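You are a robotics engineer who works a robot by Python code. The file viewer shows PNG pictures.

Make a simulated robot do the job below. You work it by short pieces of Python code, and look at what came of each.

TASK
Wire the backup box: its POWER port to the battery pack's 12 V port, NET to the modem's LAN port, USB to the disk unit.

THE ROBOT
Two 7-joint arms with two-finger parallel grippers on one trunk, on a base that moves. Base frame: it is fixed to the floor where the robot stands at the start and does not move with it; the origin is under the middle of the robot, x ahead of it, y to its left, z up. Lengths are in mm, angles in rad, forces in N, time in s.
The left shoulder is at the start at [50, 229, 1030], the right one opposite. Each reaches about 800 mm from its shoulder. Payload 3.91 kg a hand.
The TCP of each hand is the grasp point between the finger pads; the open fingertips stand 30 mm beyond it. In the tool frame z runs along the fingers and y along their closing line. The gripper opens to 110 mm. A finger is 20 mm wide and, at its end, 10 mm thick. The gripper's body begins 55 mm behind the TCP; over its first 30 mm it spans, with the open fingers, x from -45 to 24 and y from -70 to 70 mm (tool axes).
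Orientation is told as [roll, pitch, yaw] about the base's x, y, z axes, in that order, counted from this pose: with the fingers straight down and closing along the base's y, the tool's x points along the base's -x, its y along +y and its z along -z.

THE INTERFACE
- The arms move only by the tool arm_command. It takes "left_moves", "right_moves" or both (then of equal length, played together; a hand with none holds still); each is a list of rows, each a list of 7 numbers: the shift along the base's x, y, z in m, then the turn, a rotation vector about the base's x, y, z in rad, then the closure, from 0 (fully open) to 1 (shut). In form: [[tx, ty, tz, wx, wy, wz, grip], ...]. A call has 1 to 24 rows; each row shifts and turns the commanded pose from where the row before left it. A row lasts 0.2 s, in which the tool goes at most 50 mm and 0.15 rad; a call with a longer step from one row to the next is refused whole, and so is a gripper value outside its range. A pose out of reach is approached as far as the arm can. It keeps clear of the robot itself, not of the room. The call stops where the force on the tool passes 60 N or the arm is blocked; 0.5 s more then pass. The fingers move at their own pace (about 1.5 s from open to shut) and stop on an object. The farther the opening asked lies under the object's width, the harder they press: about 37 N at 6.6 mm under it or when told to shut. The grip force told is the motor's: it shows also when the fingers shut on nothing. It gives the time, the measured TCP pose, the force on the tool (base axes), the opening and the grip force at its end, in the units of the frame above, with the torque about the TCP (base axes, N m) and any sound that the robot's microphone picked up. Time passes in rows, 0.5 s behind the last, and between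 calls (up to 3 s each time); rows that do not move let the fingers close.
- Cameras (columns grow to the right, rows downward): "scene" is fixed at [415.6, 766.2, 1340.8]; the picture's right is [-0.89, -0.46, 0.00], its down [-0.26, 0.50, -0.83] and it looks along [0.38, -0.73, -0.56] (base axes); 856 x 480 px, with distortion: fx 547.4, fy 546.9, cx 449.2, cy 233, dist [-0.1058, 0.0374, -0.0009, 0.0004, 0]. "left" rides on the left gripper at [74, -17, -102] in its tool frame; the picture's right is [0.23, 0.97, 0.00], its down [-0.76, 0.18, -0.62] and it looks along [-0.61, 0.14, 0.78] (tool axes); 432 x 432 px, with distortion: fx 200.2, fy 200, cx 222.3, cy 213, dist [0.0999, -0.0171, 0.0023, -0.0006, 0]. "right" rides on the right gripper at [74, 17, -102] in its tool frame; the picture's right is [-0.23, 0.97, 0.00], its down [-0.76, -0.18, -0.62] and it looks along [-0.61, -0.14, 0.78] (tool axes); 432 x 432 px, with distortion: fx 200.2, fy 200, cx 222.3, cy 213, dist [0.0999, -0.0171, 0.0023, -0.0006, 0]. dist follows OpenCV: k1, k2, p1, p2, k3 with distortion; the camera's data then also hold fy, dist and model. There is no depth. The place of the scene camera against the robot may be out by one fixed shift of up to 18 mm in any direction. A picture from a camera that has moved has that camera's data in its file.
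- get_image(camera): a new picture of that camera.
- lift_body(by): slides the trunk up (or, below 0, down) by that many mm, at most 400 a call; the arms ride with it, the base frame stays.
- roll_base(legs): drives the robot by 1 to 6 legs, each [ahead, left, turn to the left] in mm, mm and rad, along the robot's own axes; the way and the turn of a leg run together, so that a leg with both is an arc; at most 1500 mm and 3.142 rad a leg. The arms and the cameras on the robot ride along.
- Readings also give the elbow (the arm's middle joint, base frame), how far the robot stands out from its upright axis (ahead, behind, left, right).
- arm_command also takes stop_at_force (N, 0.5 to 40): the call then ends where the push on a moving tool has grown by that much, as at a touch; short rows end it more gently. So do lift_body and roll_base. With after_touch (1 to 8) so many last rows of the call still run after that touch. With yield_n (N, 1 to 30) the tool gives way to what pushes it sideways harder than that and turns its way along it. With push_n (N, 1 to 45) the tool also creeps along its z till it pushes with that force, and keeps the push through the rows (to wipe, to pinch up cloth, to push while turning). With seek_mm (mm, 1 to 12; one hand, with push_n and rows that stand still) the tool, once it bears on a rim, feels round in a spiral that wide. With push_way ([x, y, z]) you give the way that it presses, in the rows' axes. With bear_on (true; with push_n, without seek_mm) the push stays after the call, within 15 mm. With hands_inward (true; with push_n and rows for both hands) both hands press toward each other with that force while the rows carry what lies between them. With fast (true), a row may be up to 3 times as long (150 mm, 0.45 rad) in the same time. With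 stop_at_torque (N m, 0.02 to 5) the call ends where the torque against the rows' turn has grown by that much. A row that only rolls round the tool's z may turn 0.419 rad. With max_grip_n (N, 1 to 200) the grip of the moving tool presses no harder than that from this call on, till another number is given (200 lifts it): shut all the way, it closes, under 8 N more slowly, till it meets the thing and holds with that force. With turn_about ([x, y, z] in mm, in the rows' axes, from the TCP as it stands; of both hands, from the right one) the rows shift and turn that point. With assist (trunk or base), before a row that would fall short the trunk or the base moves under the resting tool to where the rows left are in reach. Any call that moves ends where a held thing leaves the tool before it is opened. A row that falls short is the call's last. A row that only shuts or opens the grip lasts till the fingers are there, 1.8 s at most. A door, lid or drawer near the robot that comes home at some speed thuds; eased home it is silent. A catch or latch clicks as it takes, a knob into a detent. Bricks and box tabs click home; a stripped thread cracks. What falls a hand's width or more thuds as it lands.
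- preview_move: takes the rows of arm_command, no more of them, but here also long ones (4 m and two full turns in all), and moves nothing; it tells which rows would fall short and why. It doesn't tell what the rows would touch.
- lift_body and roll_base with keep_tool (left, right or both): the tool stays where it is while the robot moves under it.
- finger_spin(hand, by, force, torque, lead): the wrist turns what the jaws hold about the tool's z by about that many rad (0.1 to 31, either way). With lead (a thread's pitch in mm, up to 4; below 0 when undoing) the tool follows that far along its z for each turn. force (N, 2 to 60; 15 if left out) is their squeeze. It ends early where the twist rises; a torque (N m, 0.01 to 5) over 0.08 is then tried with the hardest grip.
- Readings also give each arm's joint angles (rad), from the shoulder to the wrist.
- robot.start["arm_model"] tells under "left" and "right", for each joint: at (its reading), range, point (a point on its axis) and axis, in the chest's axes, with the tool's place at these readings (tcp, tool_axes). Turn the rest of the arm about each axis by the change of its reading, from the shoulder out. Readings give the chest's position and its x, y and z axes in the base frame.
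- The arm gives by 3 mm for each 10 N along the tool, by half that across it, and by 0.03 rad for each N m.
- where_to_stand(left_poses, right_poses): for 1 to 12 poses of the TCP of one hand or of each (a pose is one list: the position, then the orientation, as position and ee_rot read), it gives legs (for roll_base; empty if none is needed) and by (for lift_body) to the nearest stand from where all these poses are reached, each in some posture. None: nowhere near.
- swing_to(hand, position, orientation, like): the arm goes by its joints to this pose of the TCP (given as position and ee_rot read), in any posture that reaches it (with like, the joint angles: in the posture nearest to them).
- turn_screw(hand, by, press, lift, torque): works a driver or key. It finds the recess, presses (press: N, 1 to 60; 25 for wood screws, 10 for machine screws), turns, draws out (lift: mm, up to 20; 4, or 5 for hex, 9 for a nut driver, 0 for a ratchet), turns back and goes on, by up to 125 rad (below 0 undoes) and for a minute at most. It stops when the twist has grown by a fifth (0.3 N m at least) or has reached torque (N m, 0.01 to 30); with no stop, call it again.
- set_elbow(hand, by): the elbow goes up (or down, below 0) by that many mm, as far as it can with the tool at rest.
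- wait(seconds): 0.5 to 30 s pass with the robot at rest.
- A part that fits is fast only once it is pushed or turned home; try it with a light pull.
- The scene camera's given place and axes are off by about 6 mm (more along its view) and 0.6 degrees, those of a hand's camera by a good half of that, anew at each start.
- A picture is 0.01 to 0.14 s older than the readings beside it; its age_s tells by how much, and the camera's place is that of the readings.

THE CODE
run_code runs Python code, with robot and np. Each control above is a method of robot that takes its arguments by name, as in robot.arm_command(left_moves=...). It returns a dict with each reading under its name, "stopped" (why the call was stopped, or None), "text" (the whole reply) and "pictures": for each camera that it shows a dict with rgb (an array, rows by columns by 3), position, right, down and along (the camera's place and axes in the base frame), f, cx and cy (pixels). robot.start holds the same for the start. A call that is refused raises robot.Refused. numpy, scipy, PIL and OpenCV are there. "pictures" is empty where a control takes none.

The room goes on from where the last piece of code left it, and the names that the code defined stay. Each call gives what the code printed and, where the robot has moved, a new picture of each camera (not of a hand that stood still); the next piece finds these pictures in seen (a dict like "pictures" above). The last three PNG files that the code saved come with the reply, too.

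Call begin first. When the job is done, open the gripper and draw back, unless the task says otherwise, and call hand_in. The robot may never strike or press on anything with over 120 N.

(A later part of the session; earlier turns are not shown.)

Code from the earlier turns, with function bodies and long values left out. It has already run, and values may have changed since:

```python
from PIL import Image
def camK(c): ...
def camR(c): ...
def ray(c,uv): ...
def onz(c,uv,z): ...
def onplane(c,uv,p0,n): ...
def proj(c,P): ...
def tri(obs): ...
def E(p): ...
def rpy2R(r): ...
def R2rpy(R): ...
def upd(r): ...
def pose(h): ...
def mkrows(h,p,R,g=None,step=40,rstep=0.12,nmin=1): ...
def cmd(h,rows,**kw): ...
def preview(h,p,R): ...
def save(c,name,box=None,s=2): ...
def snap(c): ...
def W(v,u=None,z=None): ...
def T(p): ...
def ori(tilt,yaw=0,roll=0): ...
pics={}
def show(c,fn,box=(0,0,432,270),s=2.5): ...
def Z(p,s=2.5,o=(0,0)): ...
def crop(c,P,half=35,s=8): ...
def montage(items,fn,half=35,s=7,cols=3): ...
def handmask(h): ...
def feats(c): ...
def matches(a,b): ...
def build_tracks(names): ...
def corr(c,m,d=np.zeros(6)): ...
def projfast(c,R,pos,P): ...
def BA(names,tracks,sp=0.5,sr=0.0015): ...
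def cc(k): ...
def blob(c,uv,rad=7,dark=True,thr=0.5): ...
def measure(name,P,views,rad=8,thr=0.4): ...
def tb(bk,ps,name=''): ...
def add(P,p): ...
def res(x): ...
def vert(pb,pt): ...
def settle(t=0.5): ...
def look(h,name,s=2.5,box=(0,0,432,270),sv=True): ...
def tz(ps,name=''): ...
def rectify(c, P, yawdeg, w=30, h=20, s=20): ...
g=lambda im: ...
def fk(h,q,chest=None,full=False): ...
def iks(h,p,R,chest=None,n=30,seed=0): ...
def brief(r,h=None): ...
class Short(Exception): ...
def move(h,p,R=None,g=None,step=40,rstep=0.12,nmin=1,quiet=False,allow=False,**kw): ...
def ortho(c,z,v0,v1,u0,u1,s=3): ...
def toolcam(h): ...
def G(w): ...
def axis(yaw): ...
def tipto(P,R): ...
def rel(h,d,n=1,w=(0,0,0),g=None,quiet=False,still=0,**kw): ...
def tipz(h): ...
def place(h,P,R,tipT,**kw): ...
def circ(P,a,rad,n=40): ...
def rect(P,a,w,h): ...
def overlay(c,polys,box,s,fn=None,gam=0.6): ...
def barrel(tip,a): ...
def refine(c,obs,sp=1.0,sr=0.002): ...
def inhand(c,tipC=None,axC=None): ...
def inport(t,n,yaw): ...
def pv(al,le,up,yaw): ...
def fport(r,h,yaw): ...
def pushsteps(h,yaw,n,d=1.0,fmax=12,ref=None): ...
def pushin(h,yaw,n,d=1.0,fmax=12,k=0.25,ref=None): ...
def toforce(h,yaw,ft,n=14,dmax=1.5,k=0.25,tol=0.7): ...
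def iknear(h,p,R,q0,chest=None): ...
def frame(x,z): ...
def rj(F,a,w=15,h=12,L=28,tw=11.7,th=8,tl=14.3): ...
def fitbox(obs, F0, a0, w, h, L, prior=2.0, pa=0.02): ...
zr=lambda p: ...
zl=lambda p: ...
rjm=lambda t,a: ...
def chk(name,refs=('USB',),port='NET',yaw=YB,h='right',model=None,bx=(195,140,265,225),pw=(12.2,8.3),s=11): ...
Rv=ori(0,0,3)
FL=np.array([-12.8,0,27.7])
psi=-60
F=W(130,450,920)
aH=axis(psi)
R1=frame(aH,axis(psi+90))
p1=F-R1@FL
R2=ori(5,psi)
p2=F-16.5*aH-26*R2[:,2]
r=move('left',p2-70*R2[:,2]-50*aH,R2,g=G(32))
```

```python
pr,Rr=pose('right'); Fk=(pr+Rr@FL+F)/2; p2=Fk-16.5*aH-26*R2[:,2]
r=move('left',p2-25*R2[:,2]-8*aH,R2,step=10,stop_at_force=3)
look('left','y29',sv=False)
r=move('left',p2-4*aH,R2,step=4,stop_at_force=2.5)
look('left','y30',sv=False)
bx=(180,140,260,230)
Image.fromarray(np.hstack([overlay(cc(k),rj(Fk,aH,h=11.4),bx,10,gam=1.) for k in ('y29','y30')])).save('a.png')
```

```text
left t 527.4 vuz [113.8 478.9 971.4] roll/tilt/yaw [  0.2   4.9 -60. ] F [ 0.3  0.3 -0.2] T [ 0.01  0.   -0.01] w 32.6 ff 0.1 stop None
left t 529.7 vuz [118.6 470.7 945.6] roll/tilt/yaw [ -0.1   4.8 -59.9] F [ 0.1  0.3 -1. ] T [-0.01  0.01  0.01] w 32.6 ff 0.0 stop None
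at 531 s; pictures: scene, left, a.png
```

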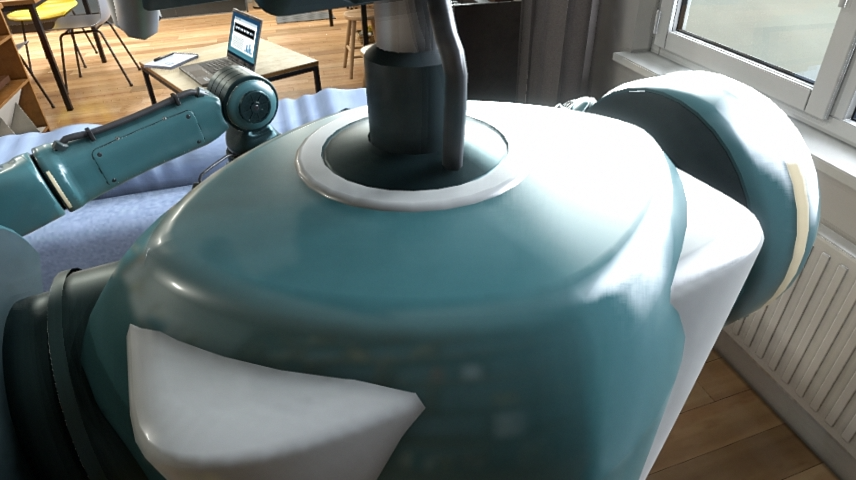

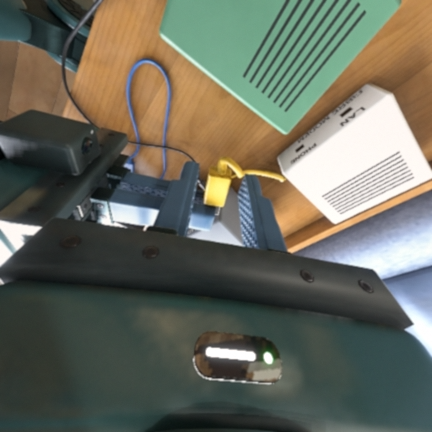

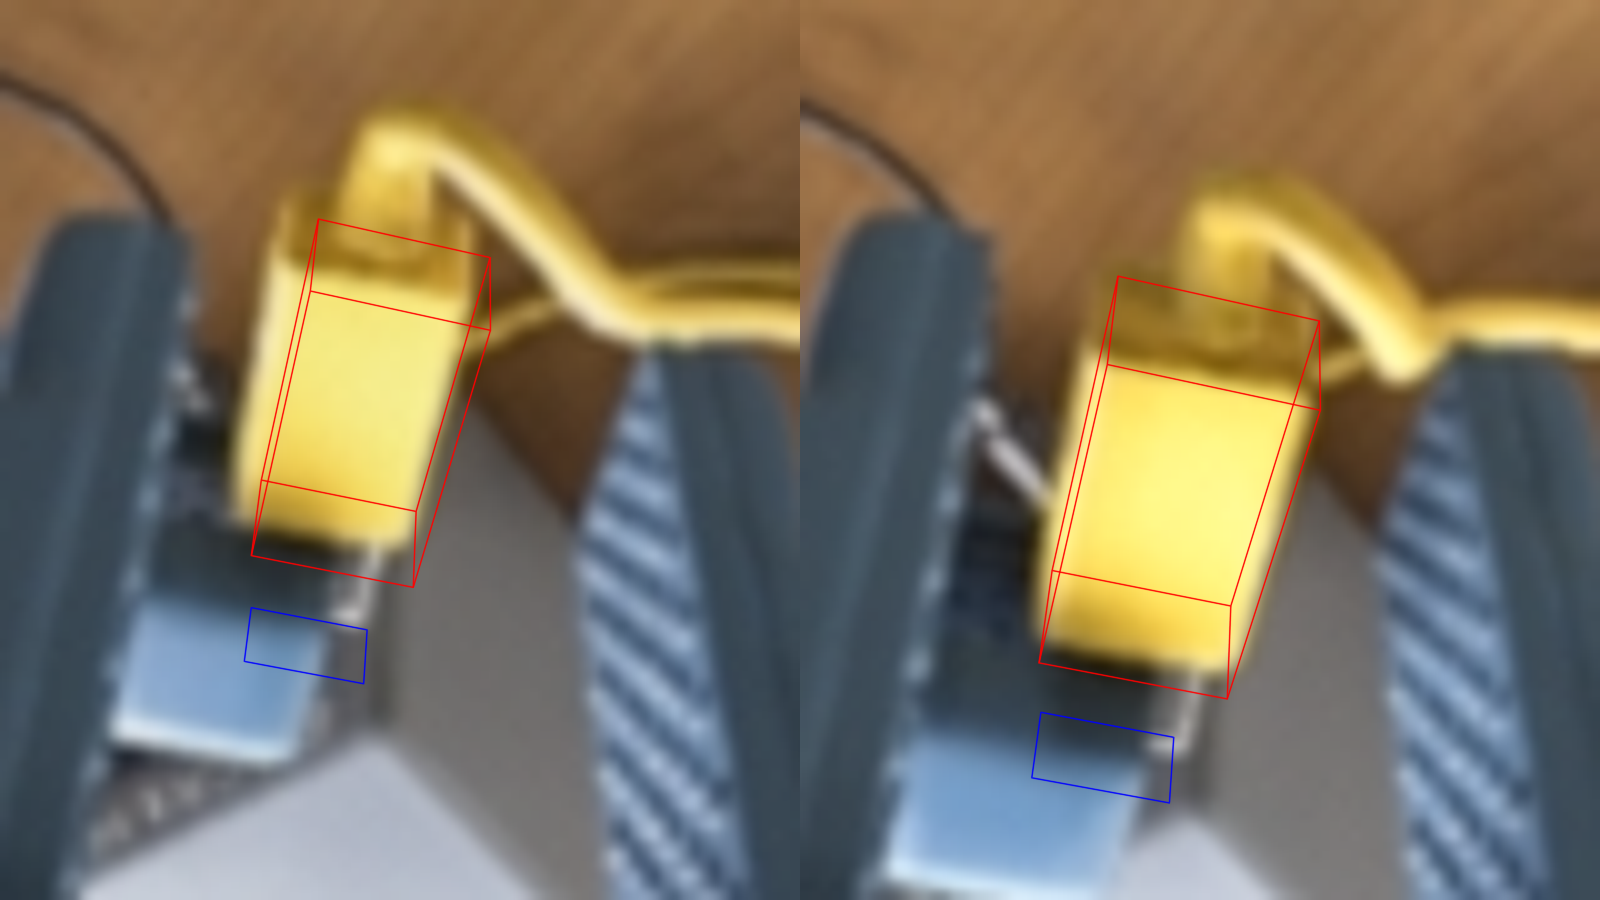

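```python
r=rel('left',pv(3,-0.7,0,psi),n=3,stop_at_force=2.5)
r=rel('left',[0,0,0],g=G(19),still=2)
r=rel('left',[0,0,0],g=1.0,still=4); brief(r,'right')
look('left','y31',sv=False)
if 14<r['left_grip_width']<15.6:
    r=rel('right',[0,0,0],g=G(26),still=2); brief(r,'left')
    r=rel('right',22*aH-15*R1[:,2],n=5,stop_at_force=3)
    r=rel('right',[0,0,0],g=G(70),still=1,quiet=True)
    r=move('right',Fk-R1@np.array([8,0,70]),R1,step=10,stop_at_force=3)
    look('right','y32',sv=False); look('left','y33',sv=False)
    uv=proj(cc('y32'),Fk)[0].astype(int); bxr=tuple(int(x) for x in (uv[0]-40,uv[1]-40,uv[0]+40,uv[1]+50)); print(bxr)
    Image.fromarray(np.hstack([overlay(cc('y33'),rj(Fk,aH,h=11.4),bx,10,gam=1.),overlay(cc('y32'),rj(Fk,aH,h=11.4),bxr,10,gam=1.)])).save('a.png')
```

```text
left t 534.6 vuz [119.9 468.7 944.9] roll/tilt/yaw [ -0.1   4.8 -59.9] F [-0.3  0.3  0. ] T [ 0.03  0.01 -0.04] w 32.6 ff 0.0 stop None
left t 535.6 vuz [120.2 469.  944.8] roll/tilt/yaw [  0.1   4.8 -60. ] F [ 0.8  1.3 -0.4] T [ 0.04 -0.03  0.01] w 19.4 ff 0.0 stop None
left t 537.2 vuz [119.7 468.5 945. ] roll/tilt/yaw [ -0.1   4.8 -60.4] F [-0.6  2.8 -0.4] T [ 0.03  0.01 -0.28] w 15.2 ff 36.5 stop None
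right t 537.2 vuz [110.9 427.9 919.9] roll/tilt/yaw [-89.6   0.3 119.8] F [ 0.4 -1.6  0.1] T [ 0.04  0.02 -0.07] w 6.9 ff 37.1 stop None
right t 538.8 vuz [110.9 427.9 919.7] roll/tilt/yaw [-89.8  -0.2 120. ] F [-0.1 -0.8 -0.7] T [-0.01  0.01 -0.02] w 26.1 ff 0.0 stop None
left t 538.8 vuz [119.8 468.1 945.3] roll/tilt/yaw [ -0.1   4.9 -60.3] F [ 0.1 -0.4  0.5] T [-0.02 -0.01 -0.16] w 15.0 ff 37.9 stop None
right t 540.5 vuz [109.6 399.9 920.4] roll/tilt/yaw [-89.8  -0.2 120. ] F [0.  0.  0.2] T [ 0.01  0.01 -0.02] w 26.1 ff 0.0 stop None
right t 544.4 vuz [ 63.7 423.8 918.7] roll/tilt/yaw [-90.2   0.3 119.9] F [ 0.9  0.2 -0.5] T [0. 0. 0.] w 69.7 ff 0.1 stop None
(182, 103, 262, 193)
at 545 s; pictures: scene, right, left, a.png
```

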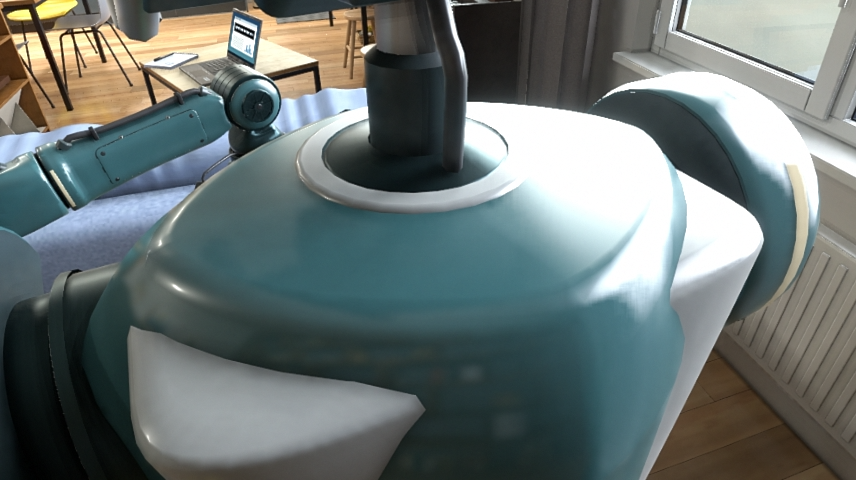

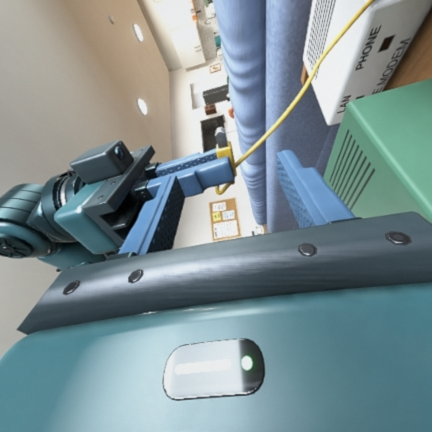

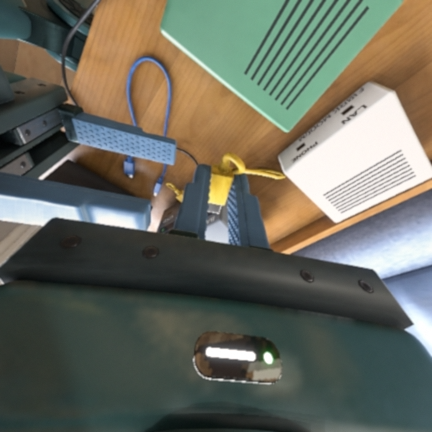

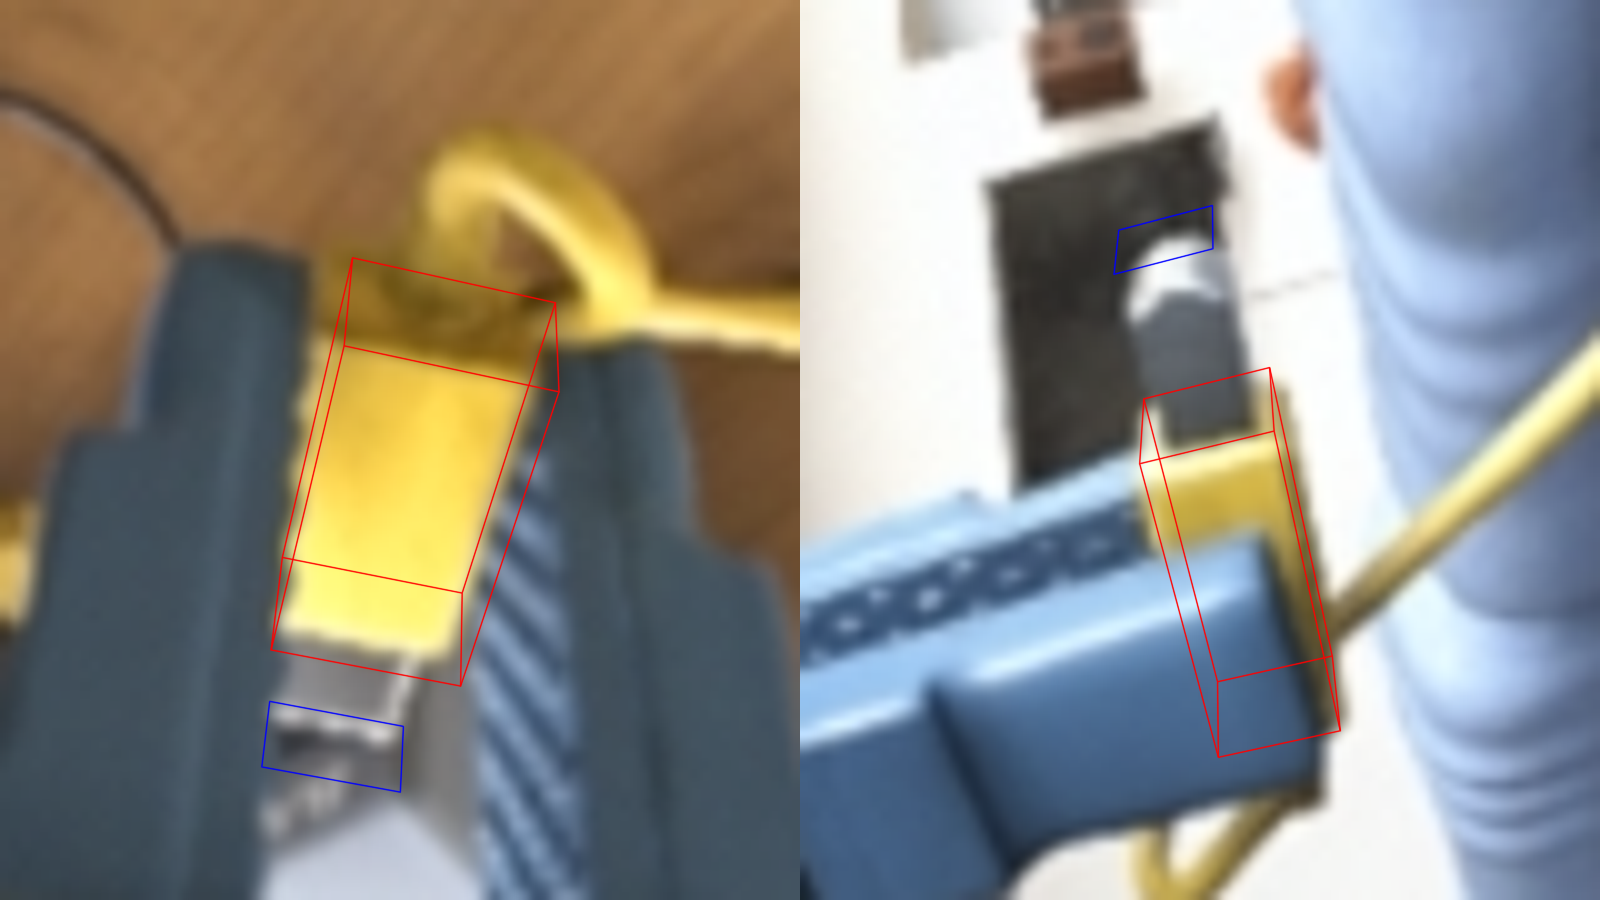

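```python
brief(settle())
zl=lambda p:Z(p,10,(180,140)); zr=lambda p:Z((p[0]-800,p[1]),10,(182,103))
cl=cc('y33'); cr=cc('y32')
Fx,ax=fitbox([(cl,zl((312,335)),(-28,-7.4,5.7)),(cl,zl((532,385)),(-28,7.4,5.7)),(cl,zl((268,628)),(0,-7.4,5.7)),(cl,zl((449,658)),(0,7.4,5.7)),
  (cr,zr((1142,470)),(0,-7.4,5.7)),(cr,zr((1282,437)),(0,-7.4,-5.7)),(cr,zr((1283,378)),(0,7.4,-5.7))],Fk,aH,15,11.5,28)
Image.fromarray(np.hstack([overlay(cl,rj(Fx,ax,h=11.4),bx,10,gam=1.),overlay(cr,rj(Fx,ax,h=11.4),bxr,10,gam=1.)])).save('a.png')
pl,Rl=pics['y33']['tcp']; tipW=Fx+14.3*ax
tipC=camR(cl).T@(tipW-cl['position']); axC=camR(cl).T@ax; tipT=Rl.T@(tipW-pl); axT=Rl.T@ax; print(tipT,axT,np.degrees(np.arctan2(axT[2],-axT[0])))
r=rel('right',60*aH-25*R1[:,2],n=4)
r=move('right',W(60,280,940),ori(0,120),g=0)
r=move('right',W(80,250,940),ori(0,30))
c=look('right','y34')
```

```text
left t 545.9 vuz [118.8 468.2 946.6] roll/tilt/yaw [ -0.1   4.9 -60. ] F [-0.4  1.1  0.5] T [-0.01 -0.03  0.02] w 14.9 ff 37.3 stop None
right t 545.9 vuz [ 63.9 423.6 918.6] roll/tilt/yaw [-90.2   0.3 119.9] F [-0.8 -1.3 -0.5] T [0.03 0.01 0.01] w 69.7 ff 0.1 stop None
shift [-0.652 -1.053 -0.826] deg [1.702 1.425] res px [ 0.657  0.023  0.121 -0.926 -0.797  0.929 -0.087  1.099  0.755 -0.13   0.331  0.236 -0.185  0.297]
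[-30.802   0.269  30.702] [-0.993  0.03   0.111] 6.3498562003380234
right t 547.1 vuz [ 71.9 359.1 918.9] roll/tilt/yaw [-90.2   0.3 120. ] F [ 0.9 -0.5  1.1] T [0. 0. 0.] w 69.7 ff 0.0 stop None
Traceback (most recent call last):
  File "code92", line 11, in <module>
    r=move('right',W(60,280,940),ori(0,120),g=0)
  File "code27", line 7, in move
    if 'every row is in reach' not in pv: raise Short(pv)
                                          ^^^^^^^^^^^^^^^
Short: right hand would fall short: row 3, 4, 5, 6, 7, 8, 9, 10, 11, 12, 13, 14 (row 3: joint 4 at its end (1 is at the shoulder); short by 3.0 mm and 0.052 rad; another posture of the arm reaches the last pose; with assist the robot looks for a place from which the rows are in reach)
at 547 s; pictures: scene, right, a.png
```

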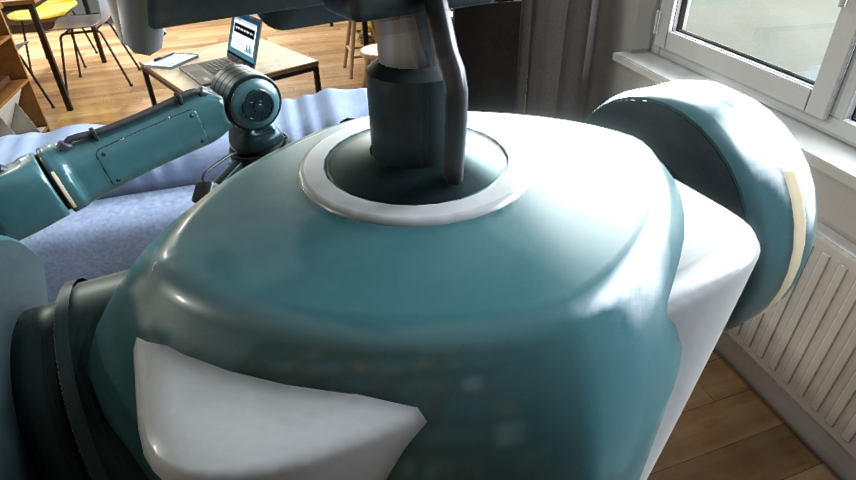

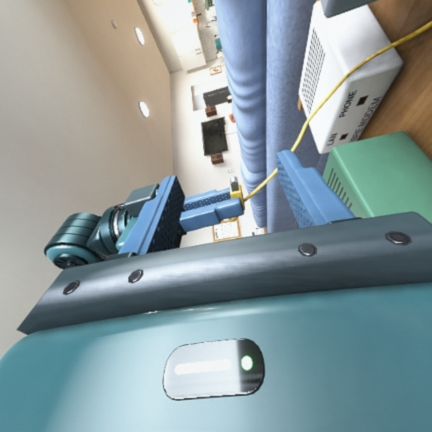

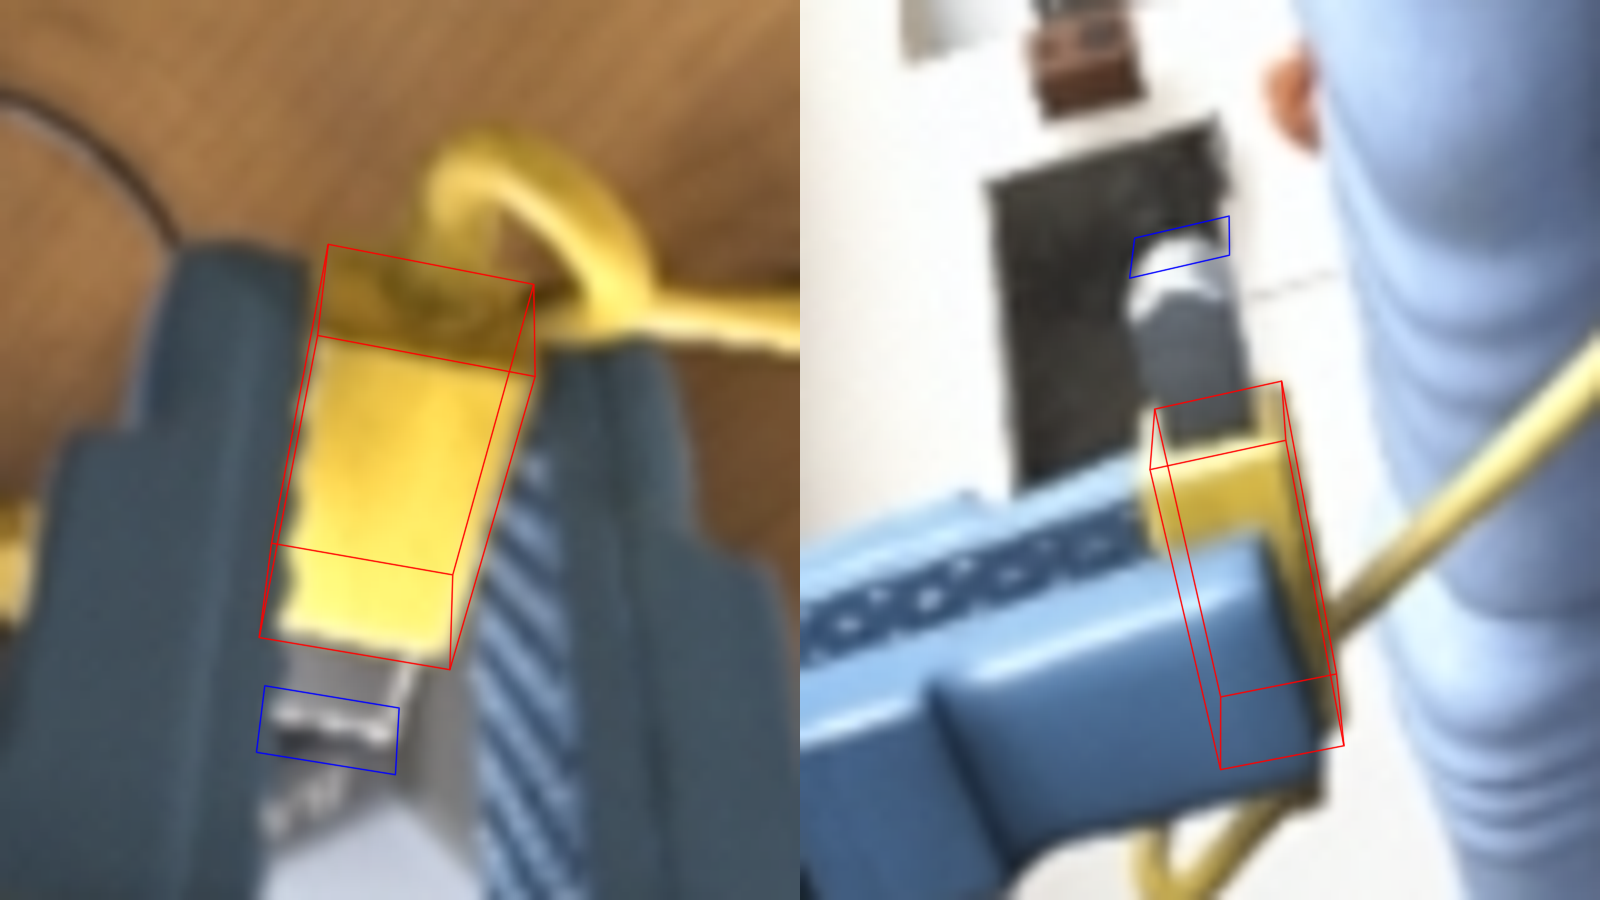

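```python
Fx,ax=fitbox([(cl,zl((312,335)),(-27.2,-7.4,5.7)),(cl,zl((532,385)),(-27.2,7.4,5.7)),(cl,zl((268,628)),(0,-7.4,5.7)),(cl,zl((449,658)),(0,7.4,5.7)),
  (cr,zr((1142,470)),(0,-7.4,5.7)),(cr,zr((1282,437)),(0,-7.4,-5.7)),(cr,zr((1283,378)),(0,7.4,-5.7))],Fk,aH,15,11.5,28,pa=0.006)
tipW=Fx+14.3*ax
tipC=camR(cl).T@(tipW-cl['position']); axC=camR(cl).T@ax; tipT=Rl.T@(tipW-pl); axT=Rl.T@ax; print(tipT,axT,np.degrees(np.arctan2(axT[2],-axT[0])))
YM=0.7; Rb=ori(5.1,YM)
r=move('left',W(190,590,900),Rb,step=15,rstep=0.08)
r=move('right',W(120,380,920),None)
r=move('right',W(130,380,930),ori(0,120),g=0)
r=move('right',W(130,350,930),ori(10,50))
c=look('right','y34'); c=look('left','y35')
```

```text
shift [-0.629 -1.308 -0.876] deg [0.48  0.023] res px [ 1.077  0.165  0.276 -0.432 -1.068  0.561 -0.419  1.035  0.89   0.3    0.401  0.332 -0.196  0.017]
[-30.861  -0.293  30.407] [-0.996  0.009  0.086] 4.94950784135181
left t 550.5 vuz [189.2 590.1 900. ] roll/tilt/yaw [-0.5  5.   0.8] F [-0.6 -0.5  0.3] T [-0.04 -0.02  0.  ] w 14.9 ff 37.3 stop None
right t 551.4 vuz [118.9 380.4 922. ] roll/tilt/yaw [-90.2   0.3 119.9] F [ 0.4 -1.1  0.4] T [-0.02  0.01 -0.01] w 69.7 ff 0.0 stop None
right t 554.6 vuz [130.5 378.2 928. ] roll/tilt/yaw [  0.3  -0.1 119.9] F [ 0.1  0.4 -0.3] T [-0.04 -0.01  0.01] w 109.8 ff 0.2 stop None
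right t 557.2 vuz [130.  351.3 931. ] roll/tilt/yaw [-0.1 10.1 49.9] F [-0.2 -0.2 -0.3] T [-0.03  0.03 -0.02] w 109.8 ff 0.1 stop None
at 558 s; pictures: scene, right, left, y34.png, y35.png
```

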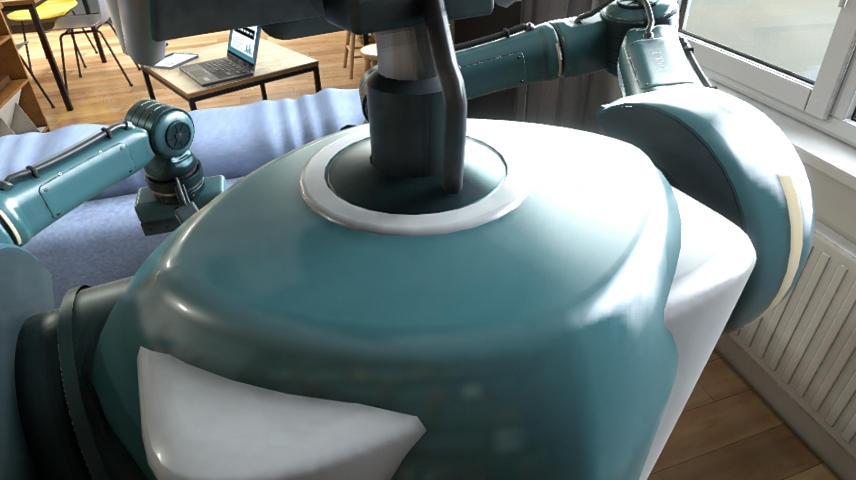

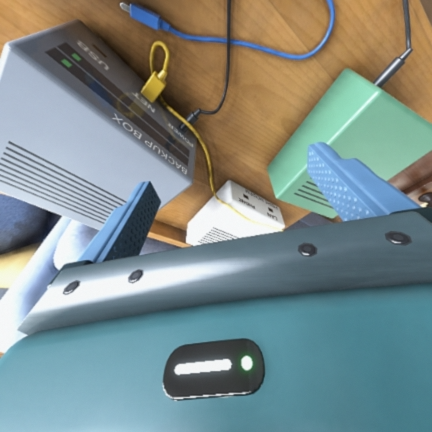

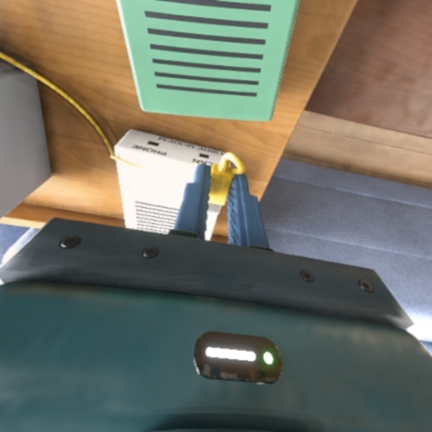

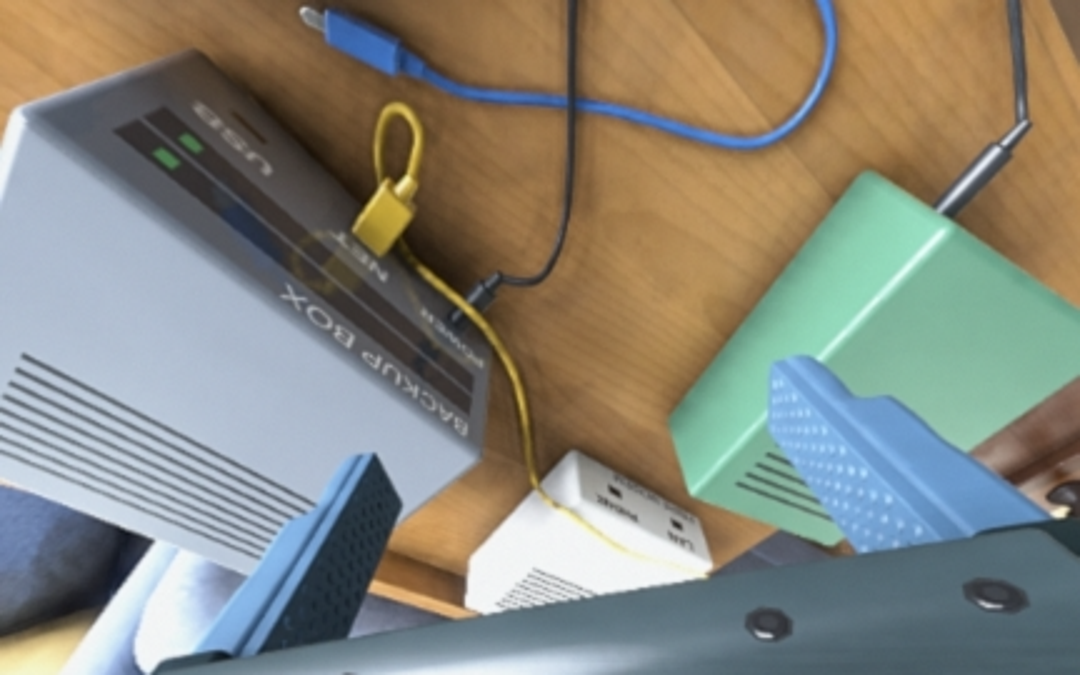

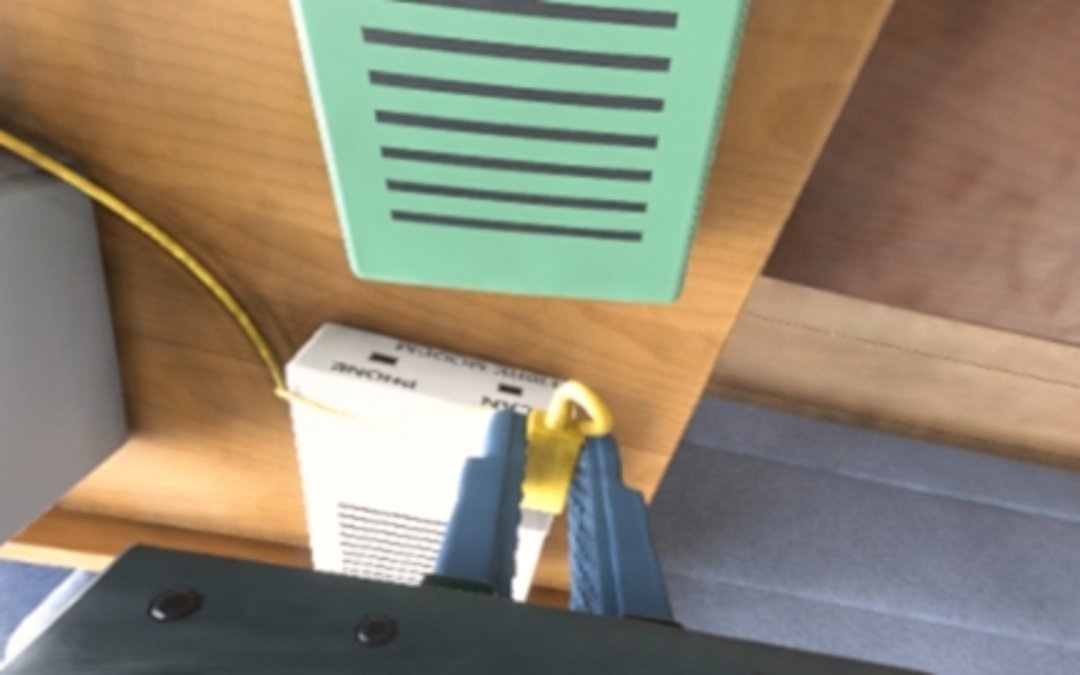

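```python
r=move('right',W(120,260,880),ori(22,65))
r=move('left',W(60,520,880),Rb,step=12)
r=move('left',W(90,440,830),Rb,step=10)
c=look('right','y36'); c=look('left','y37')
```

```text
right t 559.3 vuz [120.2 260.1 880.7] roll/tilt/yaw [-0.2 22.3 65.1] F [ 0.1  0.8 -0.1] T [0.01 0.01 0.03] w 109.8 ff 0.1 stop None
left t 562.4 vuz [ 59.7 518.  878.2] roll/tilt/yaw [0.1 5.2 0.7] F [ 0.2 -0.2  0. ] T [ 0.01  0.01 -0.02] w 14.9 ff 36.5 stop None
left t 564.9 vuz [ 90.9 440.7 830.8] roll/tilt/yaw [-0.1  5.2  0.5] F [-0.3 -0.1  0.5] T [ 0.02  0.01 -0.01] w 14.9 ff 37.0 stop None
at 566 s; pictures: scene, right, left, y36.png, y37.png
```

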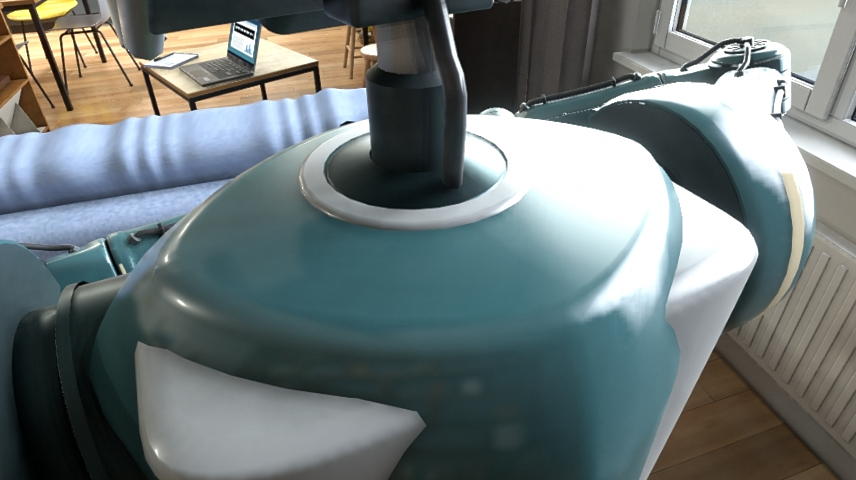

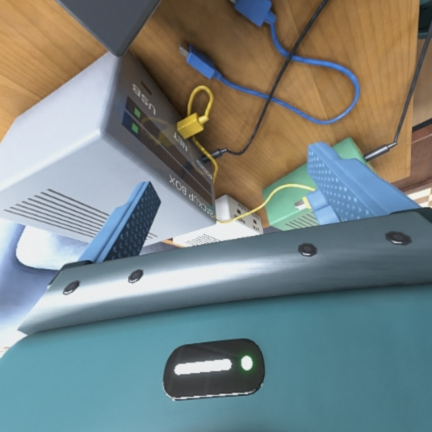

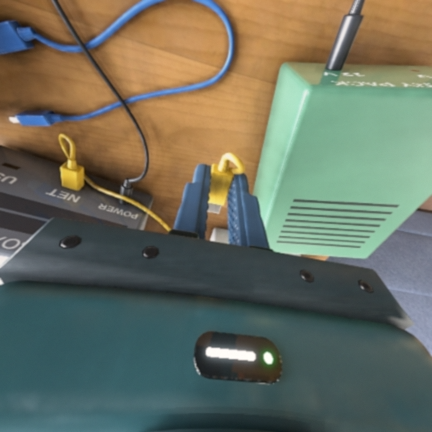

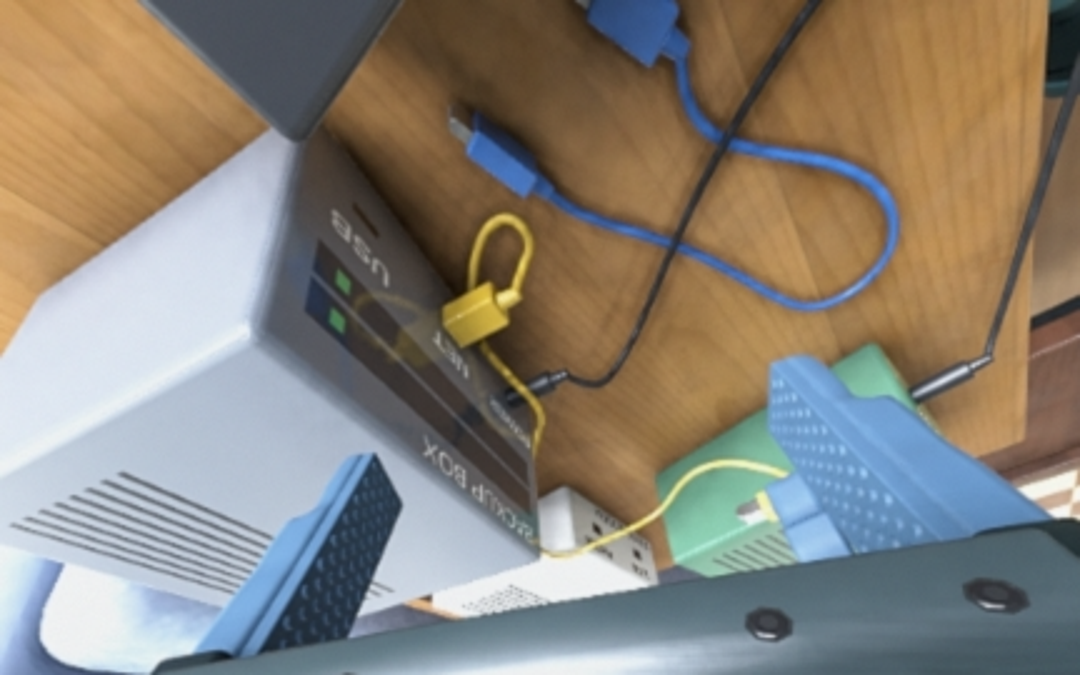

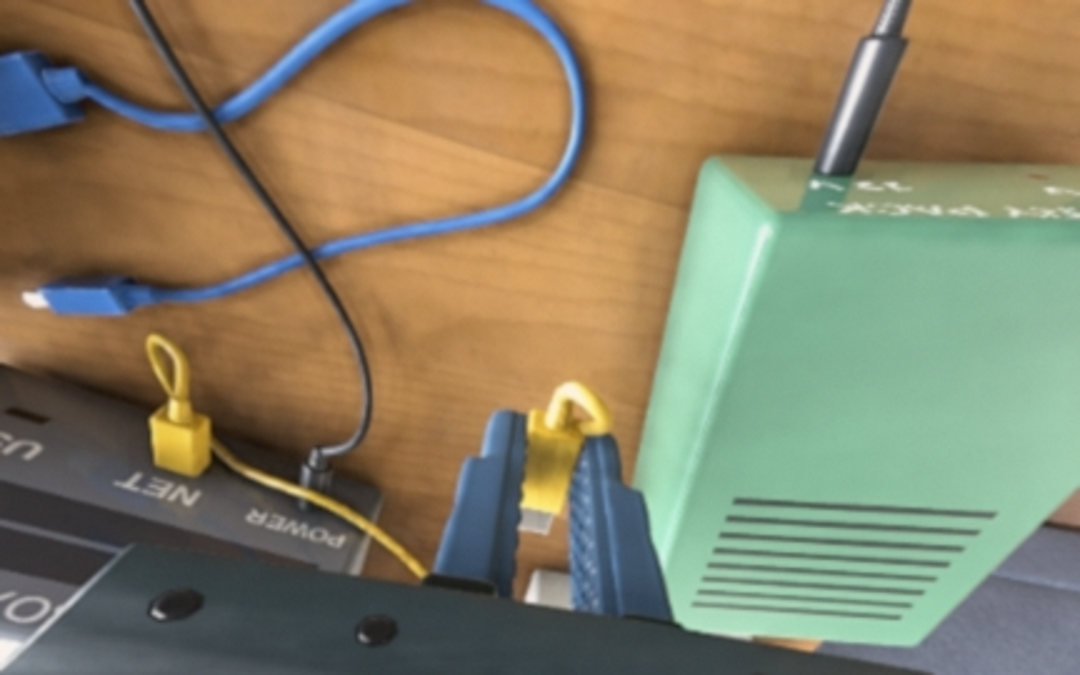

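```python
r=move('right',W(100,290,870),ori(30,80)); c=look('right','y38')
r=move('right',W(60,290,800),ori(45,70),step=15,stop_at_force=3); c=look('right','y39')
```

```text
right t 566.8 vuz [ 99.6 290.  869.7] roll/tilt/yaw [-0.2 29.7 80.1] F [ 0.  -0.8 -0.3] T [ 0.01  0.03 -0.03] w 109.8 ff 0.0 stop None
right t 571.1 vuz [ 60.7 289.3 799.8] roll/tilt/yaw [-0.1 45.2 69.9] F [ 0.3 -0.1  0.1] T [ 0.   -0.03  0.01] w 109.8 ff 0.0 stop None
at 572 s; pictures: scene, right, y38.png, y39.png
```

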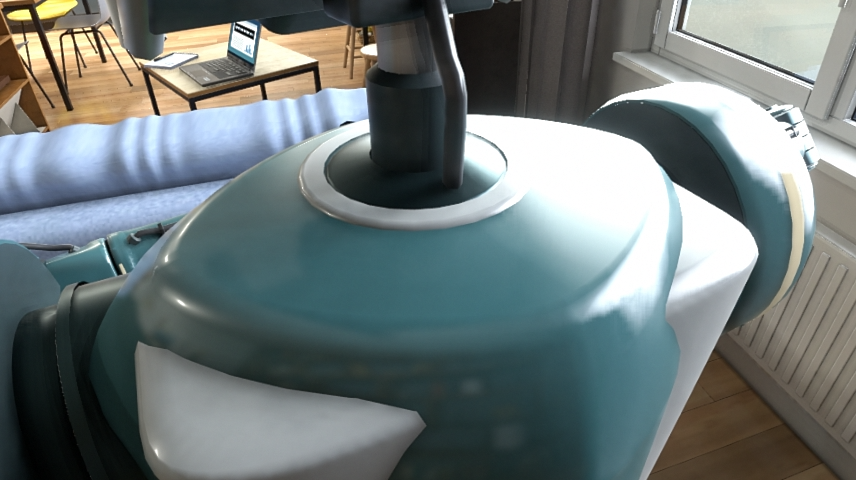

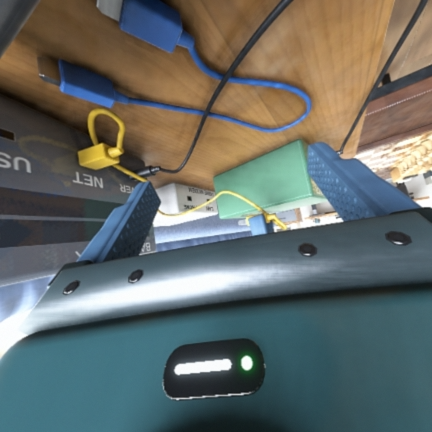

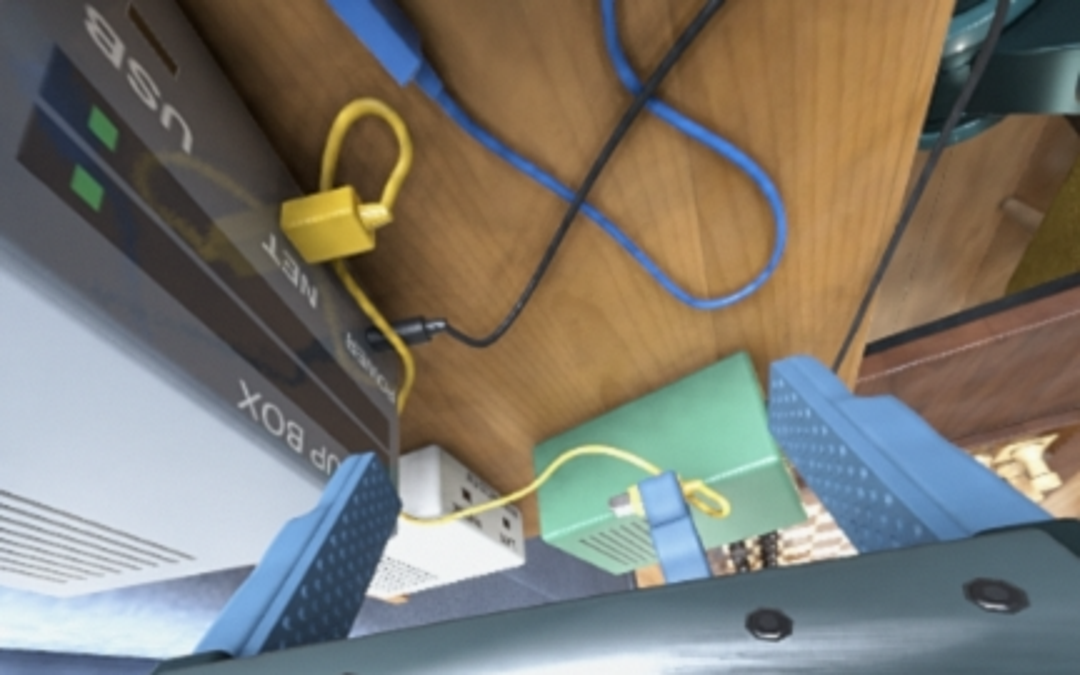

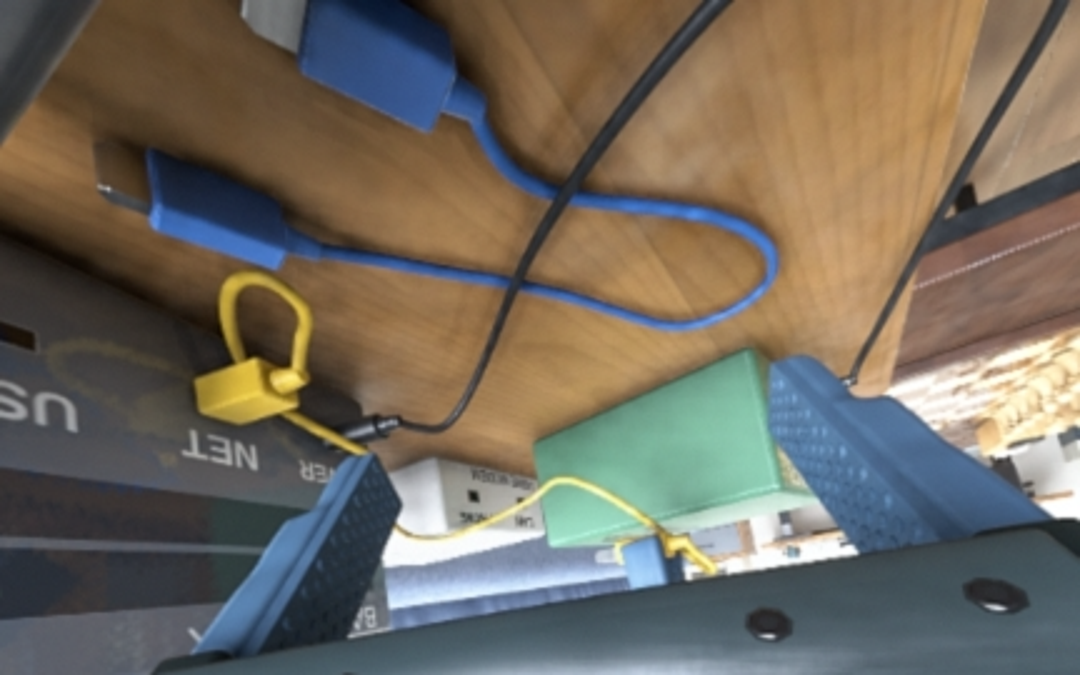

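```python
r=move('right',W(80,290,900),ori(30,80))
r=move('right',W(205,330,890),ori(22,88))
r=move('left',W(100,500,880),Rb,step=12)
r=move('left',W(150,640,880),Rb,step=10,stop_at_force=2.5)
c=look('right','y40'); c=look('left','y41')
```

```text
right t 572.7 vuz [ 80.9 290.5 900.6] roll/tilt/yaw [ 0.5 30.  80.1] F [ 0.4  0.6 -0.3] T [ 0.01  0.02 -0.01] w 109.8 ff 0.1 stop None
right t 573.9 vuz [204.5 328.9 888.8] roll/tilt/yaw [ 0.  21.8 87.9] F [-1.  -0.4 -0.2] T [ 0.   -0.04  0.01] w 109.8 ff 0.0 stop None
left t 575.8 vuz [ 99.8 500.7 879. ] roll/tilt/yaw [-0.1  4.9  1. ] F [0.1 0.7 0.2] T [-0.    0.01  0.02] w 14.9 ff 36.8 stop None
left t 582.0 vuz [148.1 639.4 881.4] roll/tilt/yaw [-0.1  5.3  0.9] F [ 0.1  0.6 -0.8] T [-0.01  0.01  0.03] w 14.9 ff 36.5 stop None
at 583 s; pictures: scene, right, left, y40.png, y41.png
```

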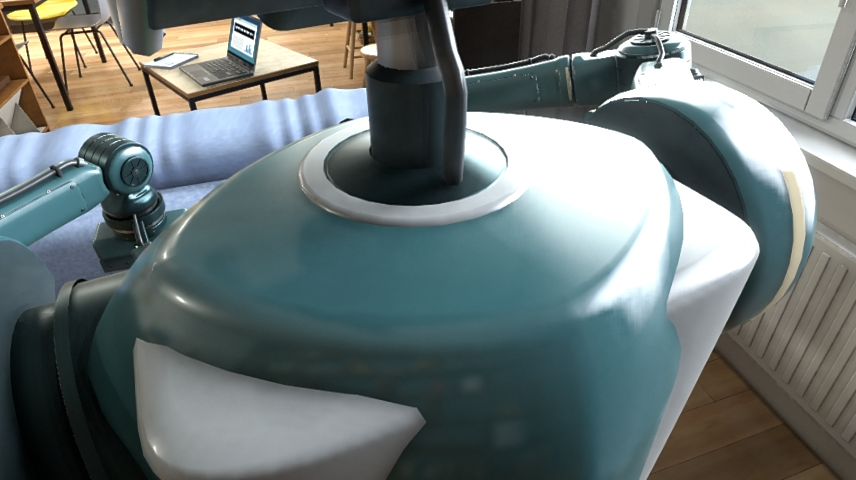

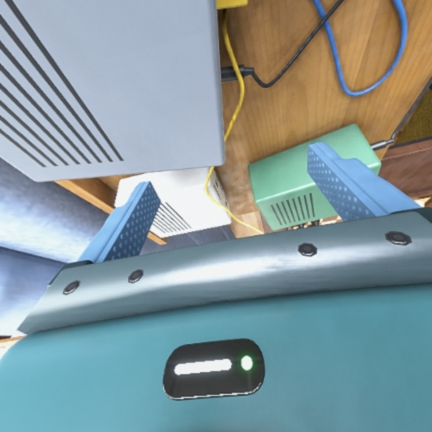

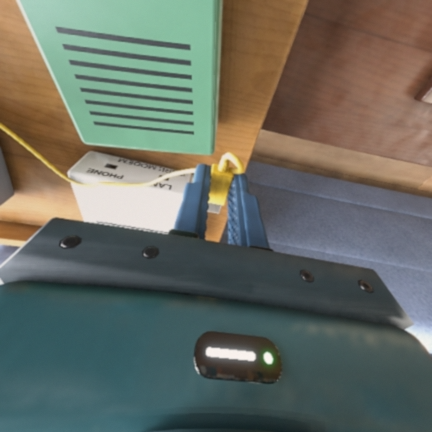

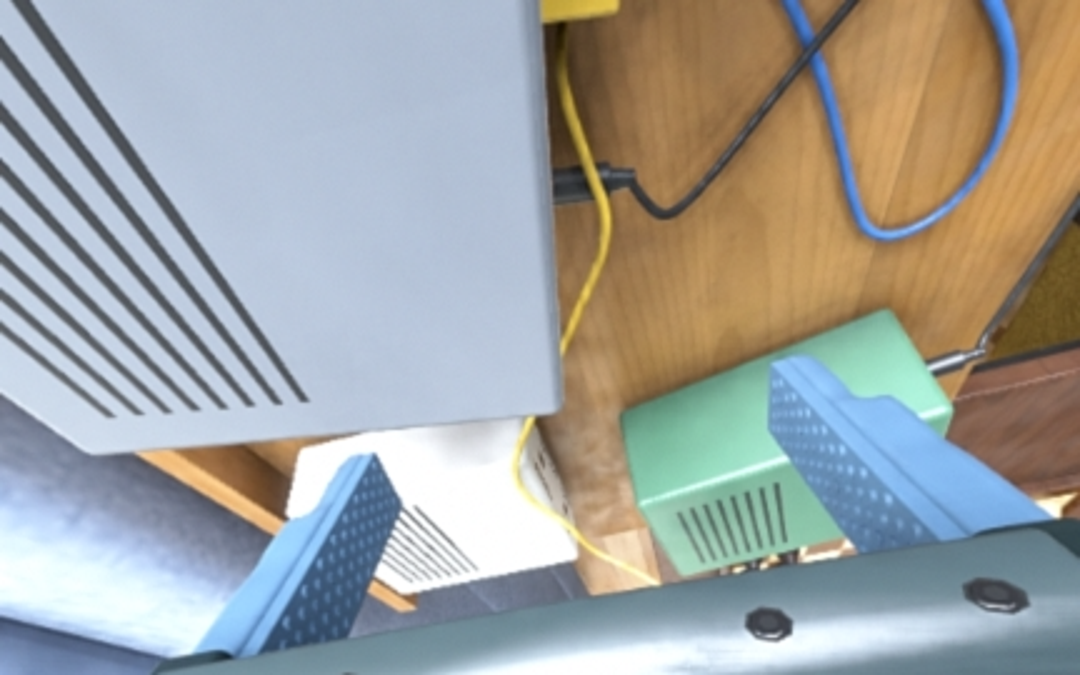

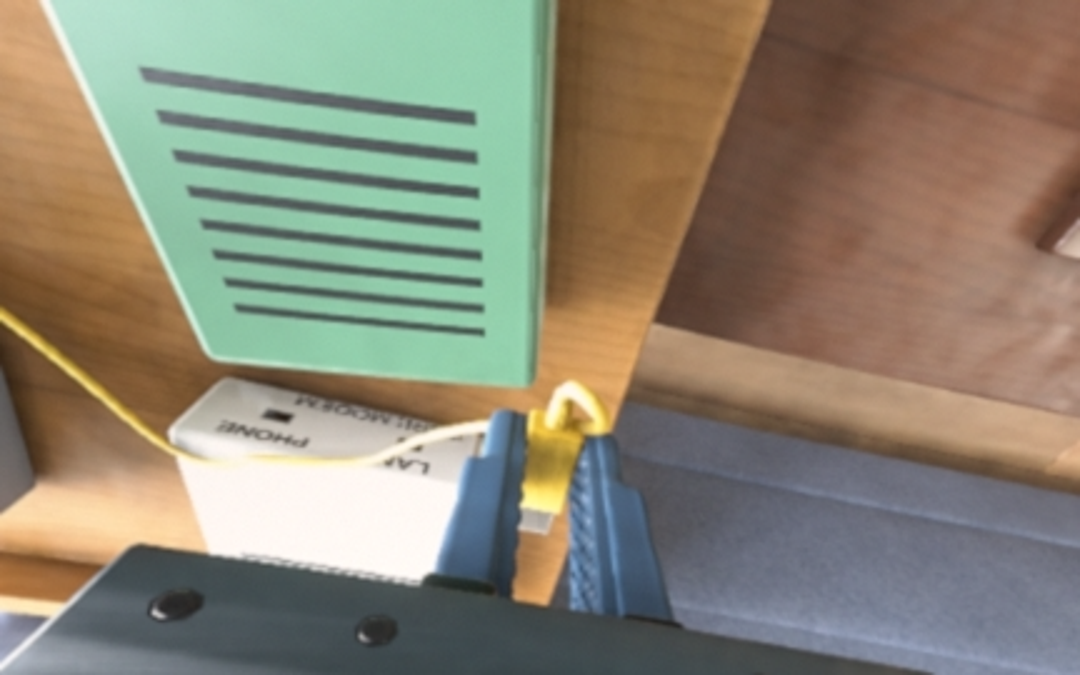

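```python
r=move('left',W(165,700,860),Rb,step=6,stop_at_force=2.5)
if not r['stopped']: r=move('left',W(200,705,790),Rb,step=6,stop_at_force=2.5)
c=look('right','y42'); c=look('left','y43')
```

```text
left t 586.2 vuz [166.3 698.3 860.9] roll/tilt/yaw [-0.1  5.   0.7] F [-0.6 -0.6  1.3] T [0.04 0.01 0.  ] w 14.9 ff 36.8 stop None
left t 589.8 vuz [199.5 704.4 787.7] roll/tilt/yaw [-0.2  5.   0.7] F [-0.3 -0.   0.1] T [0.03 0.01 0.  ] w 14.9 ff 37.2 stop None
at 591 s; pictures: scene, left, y42.png, y43.png
```

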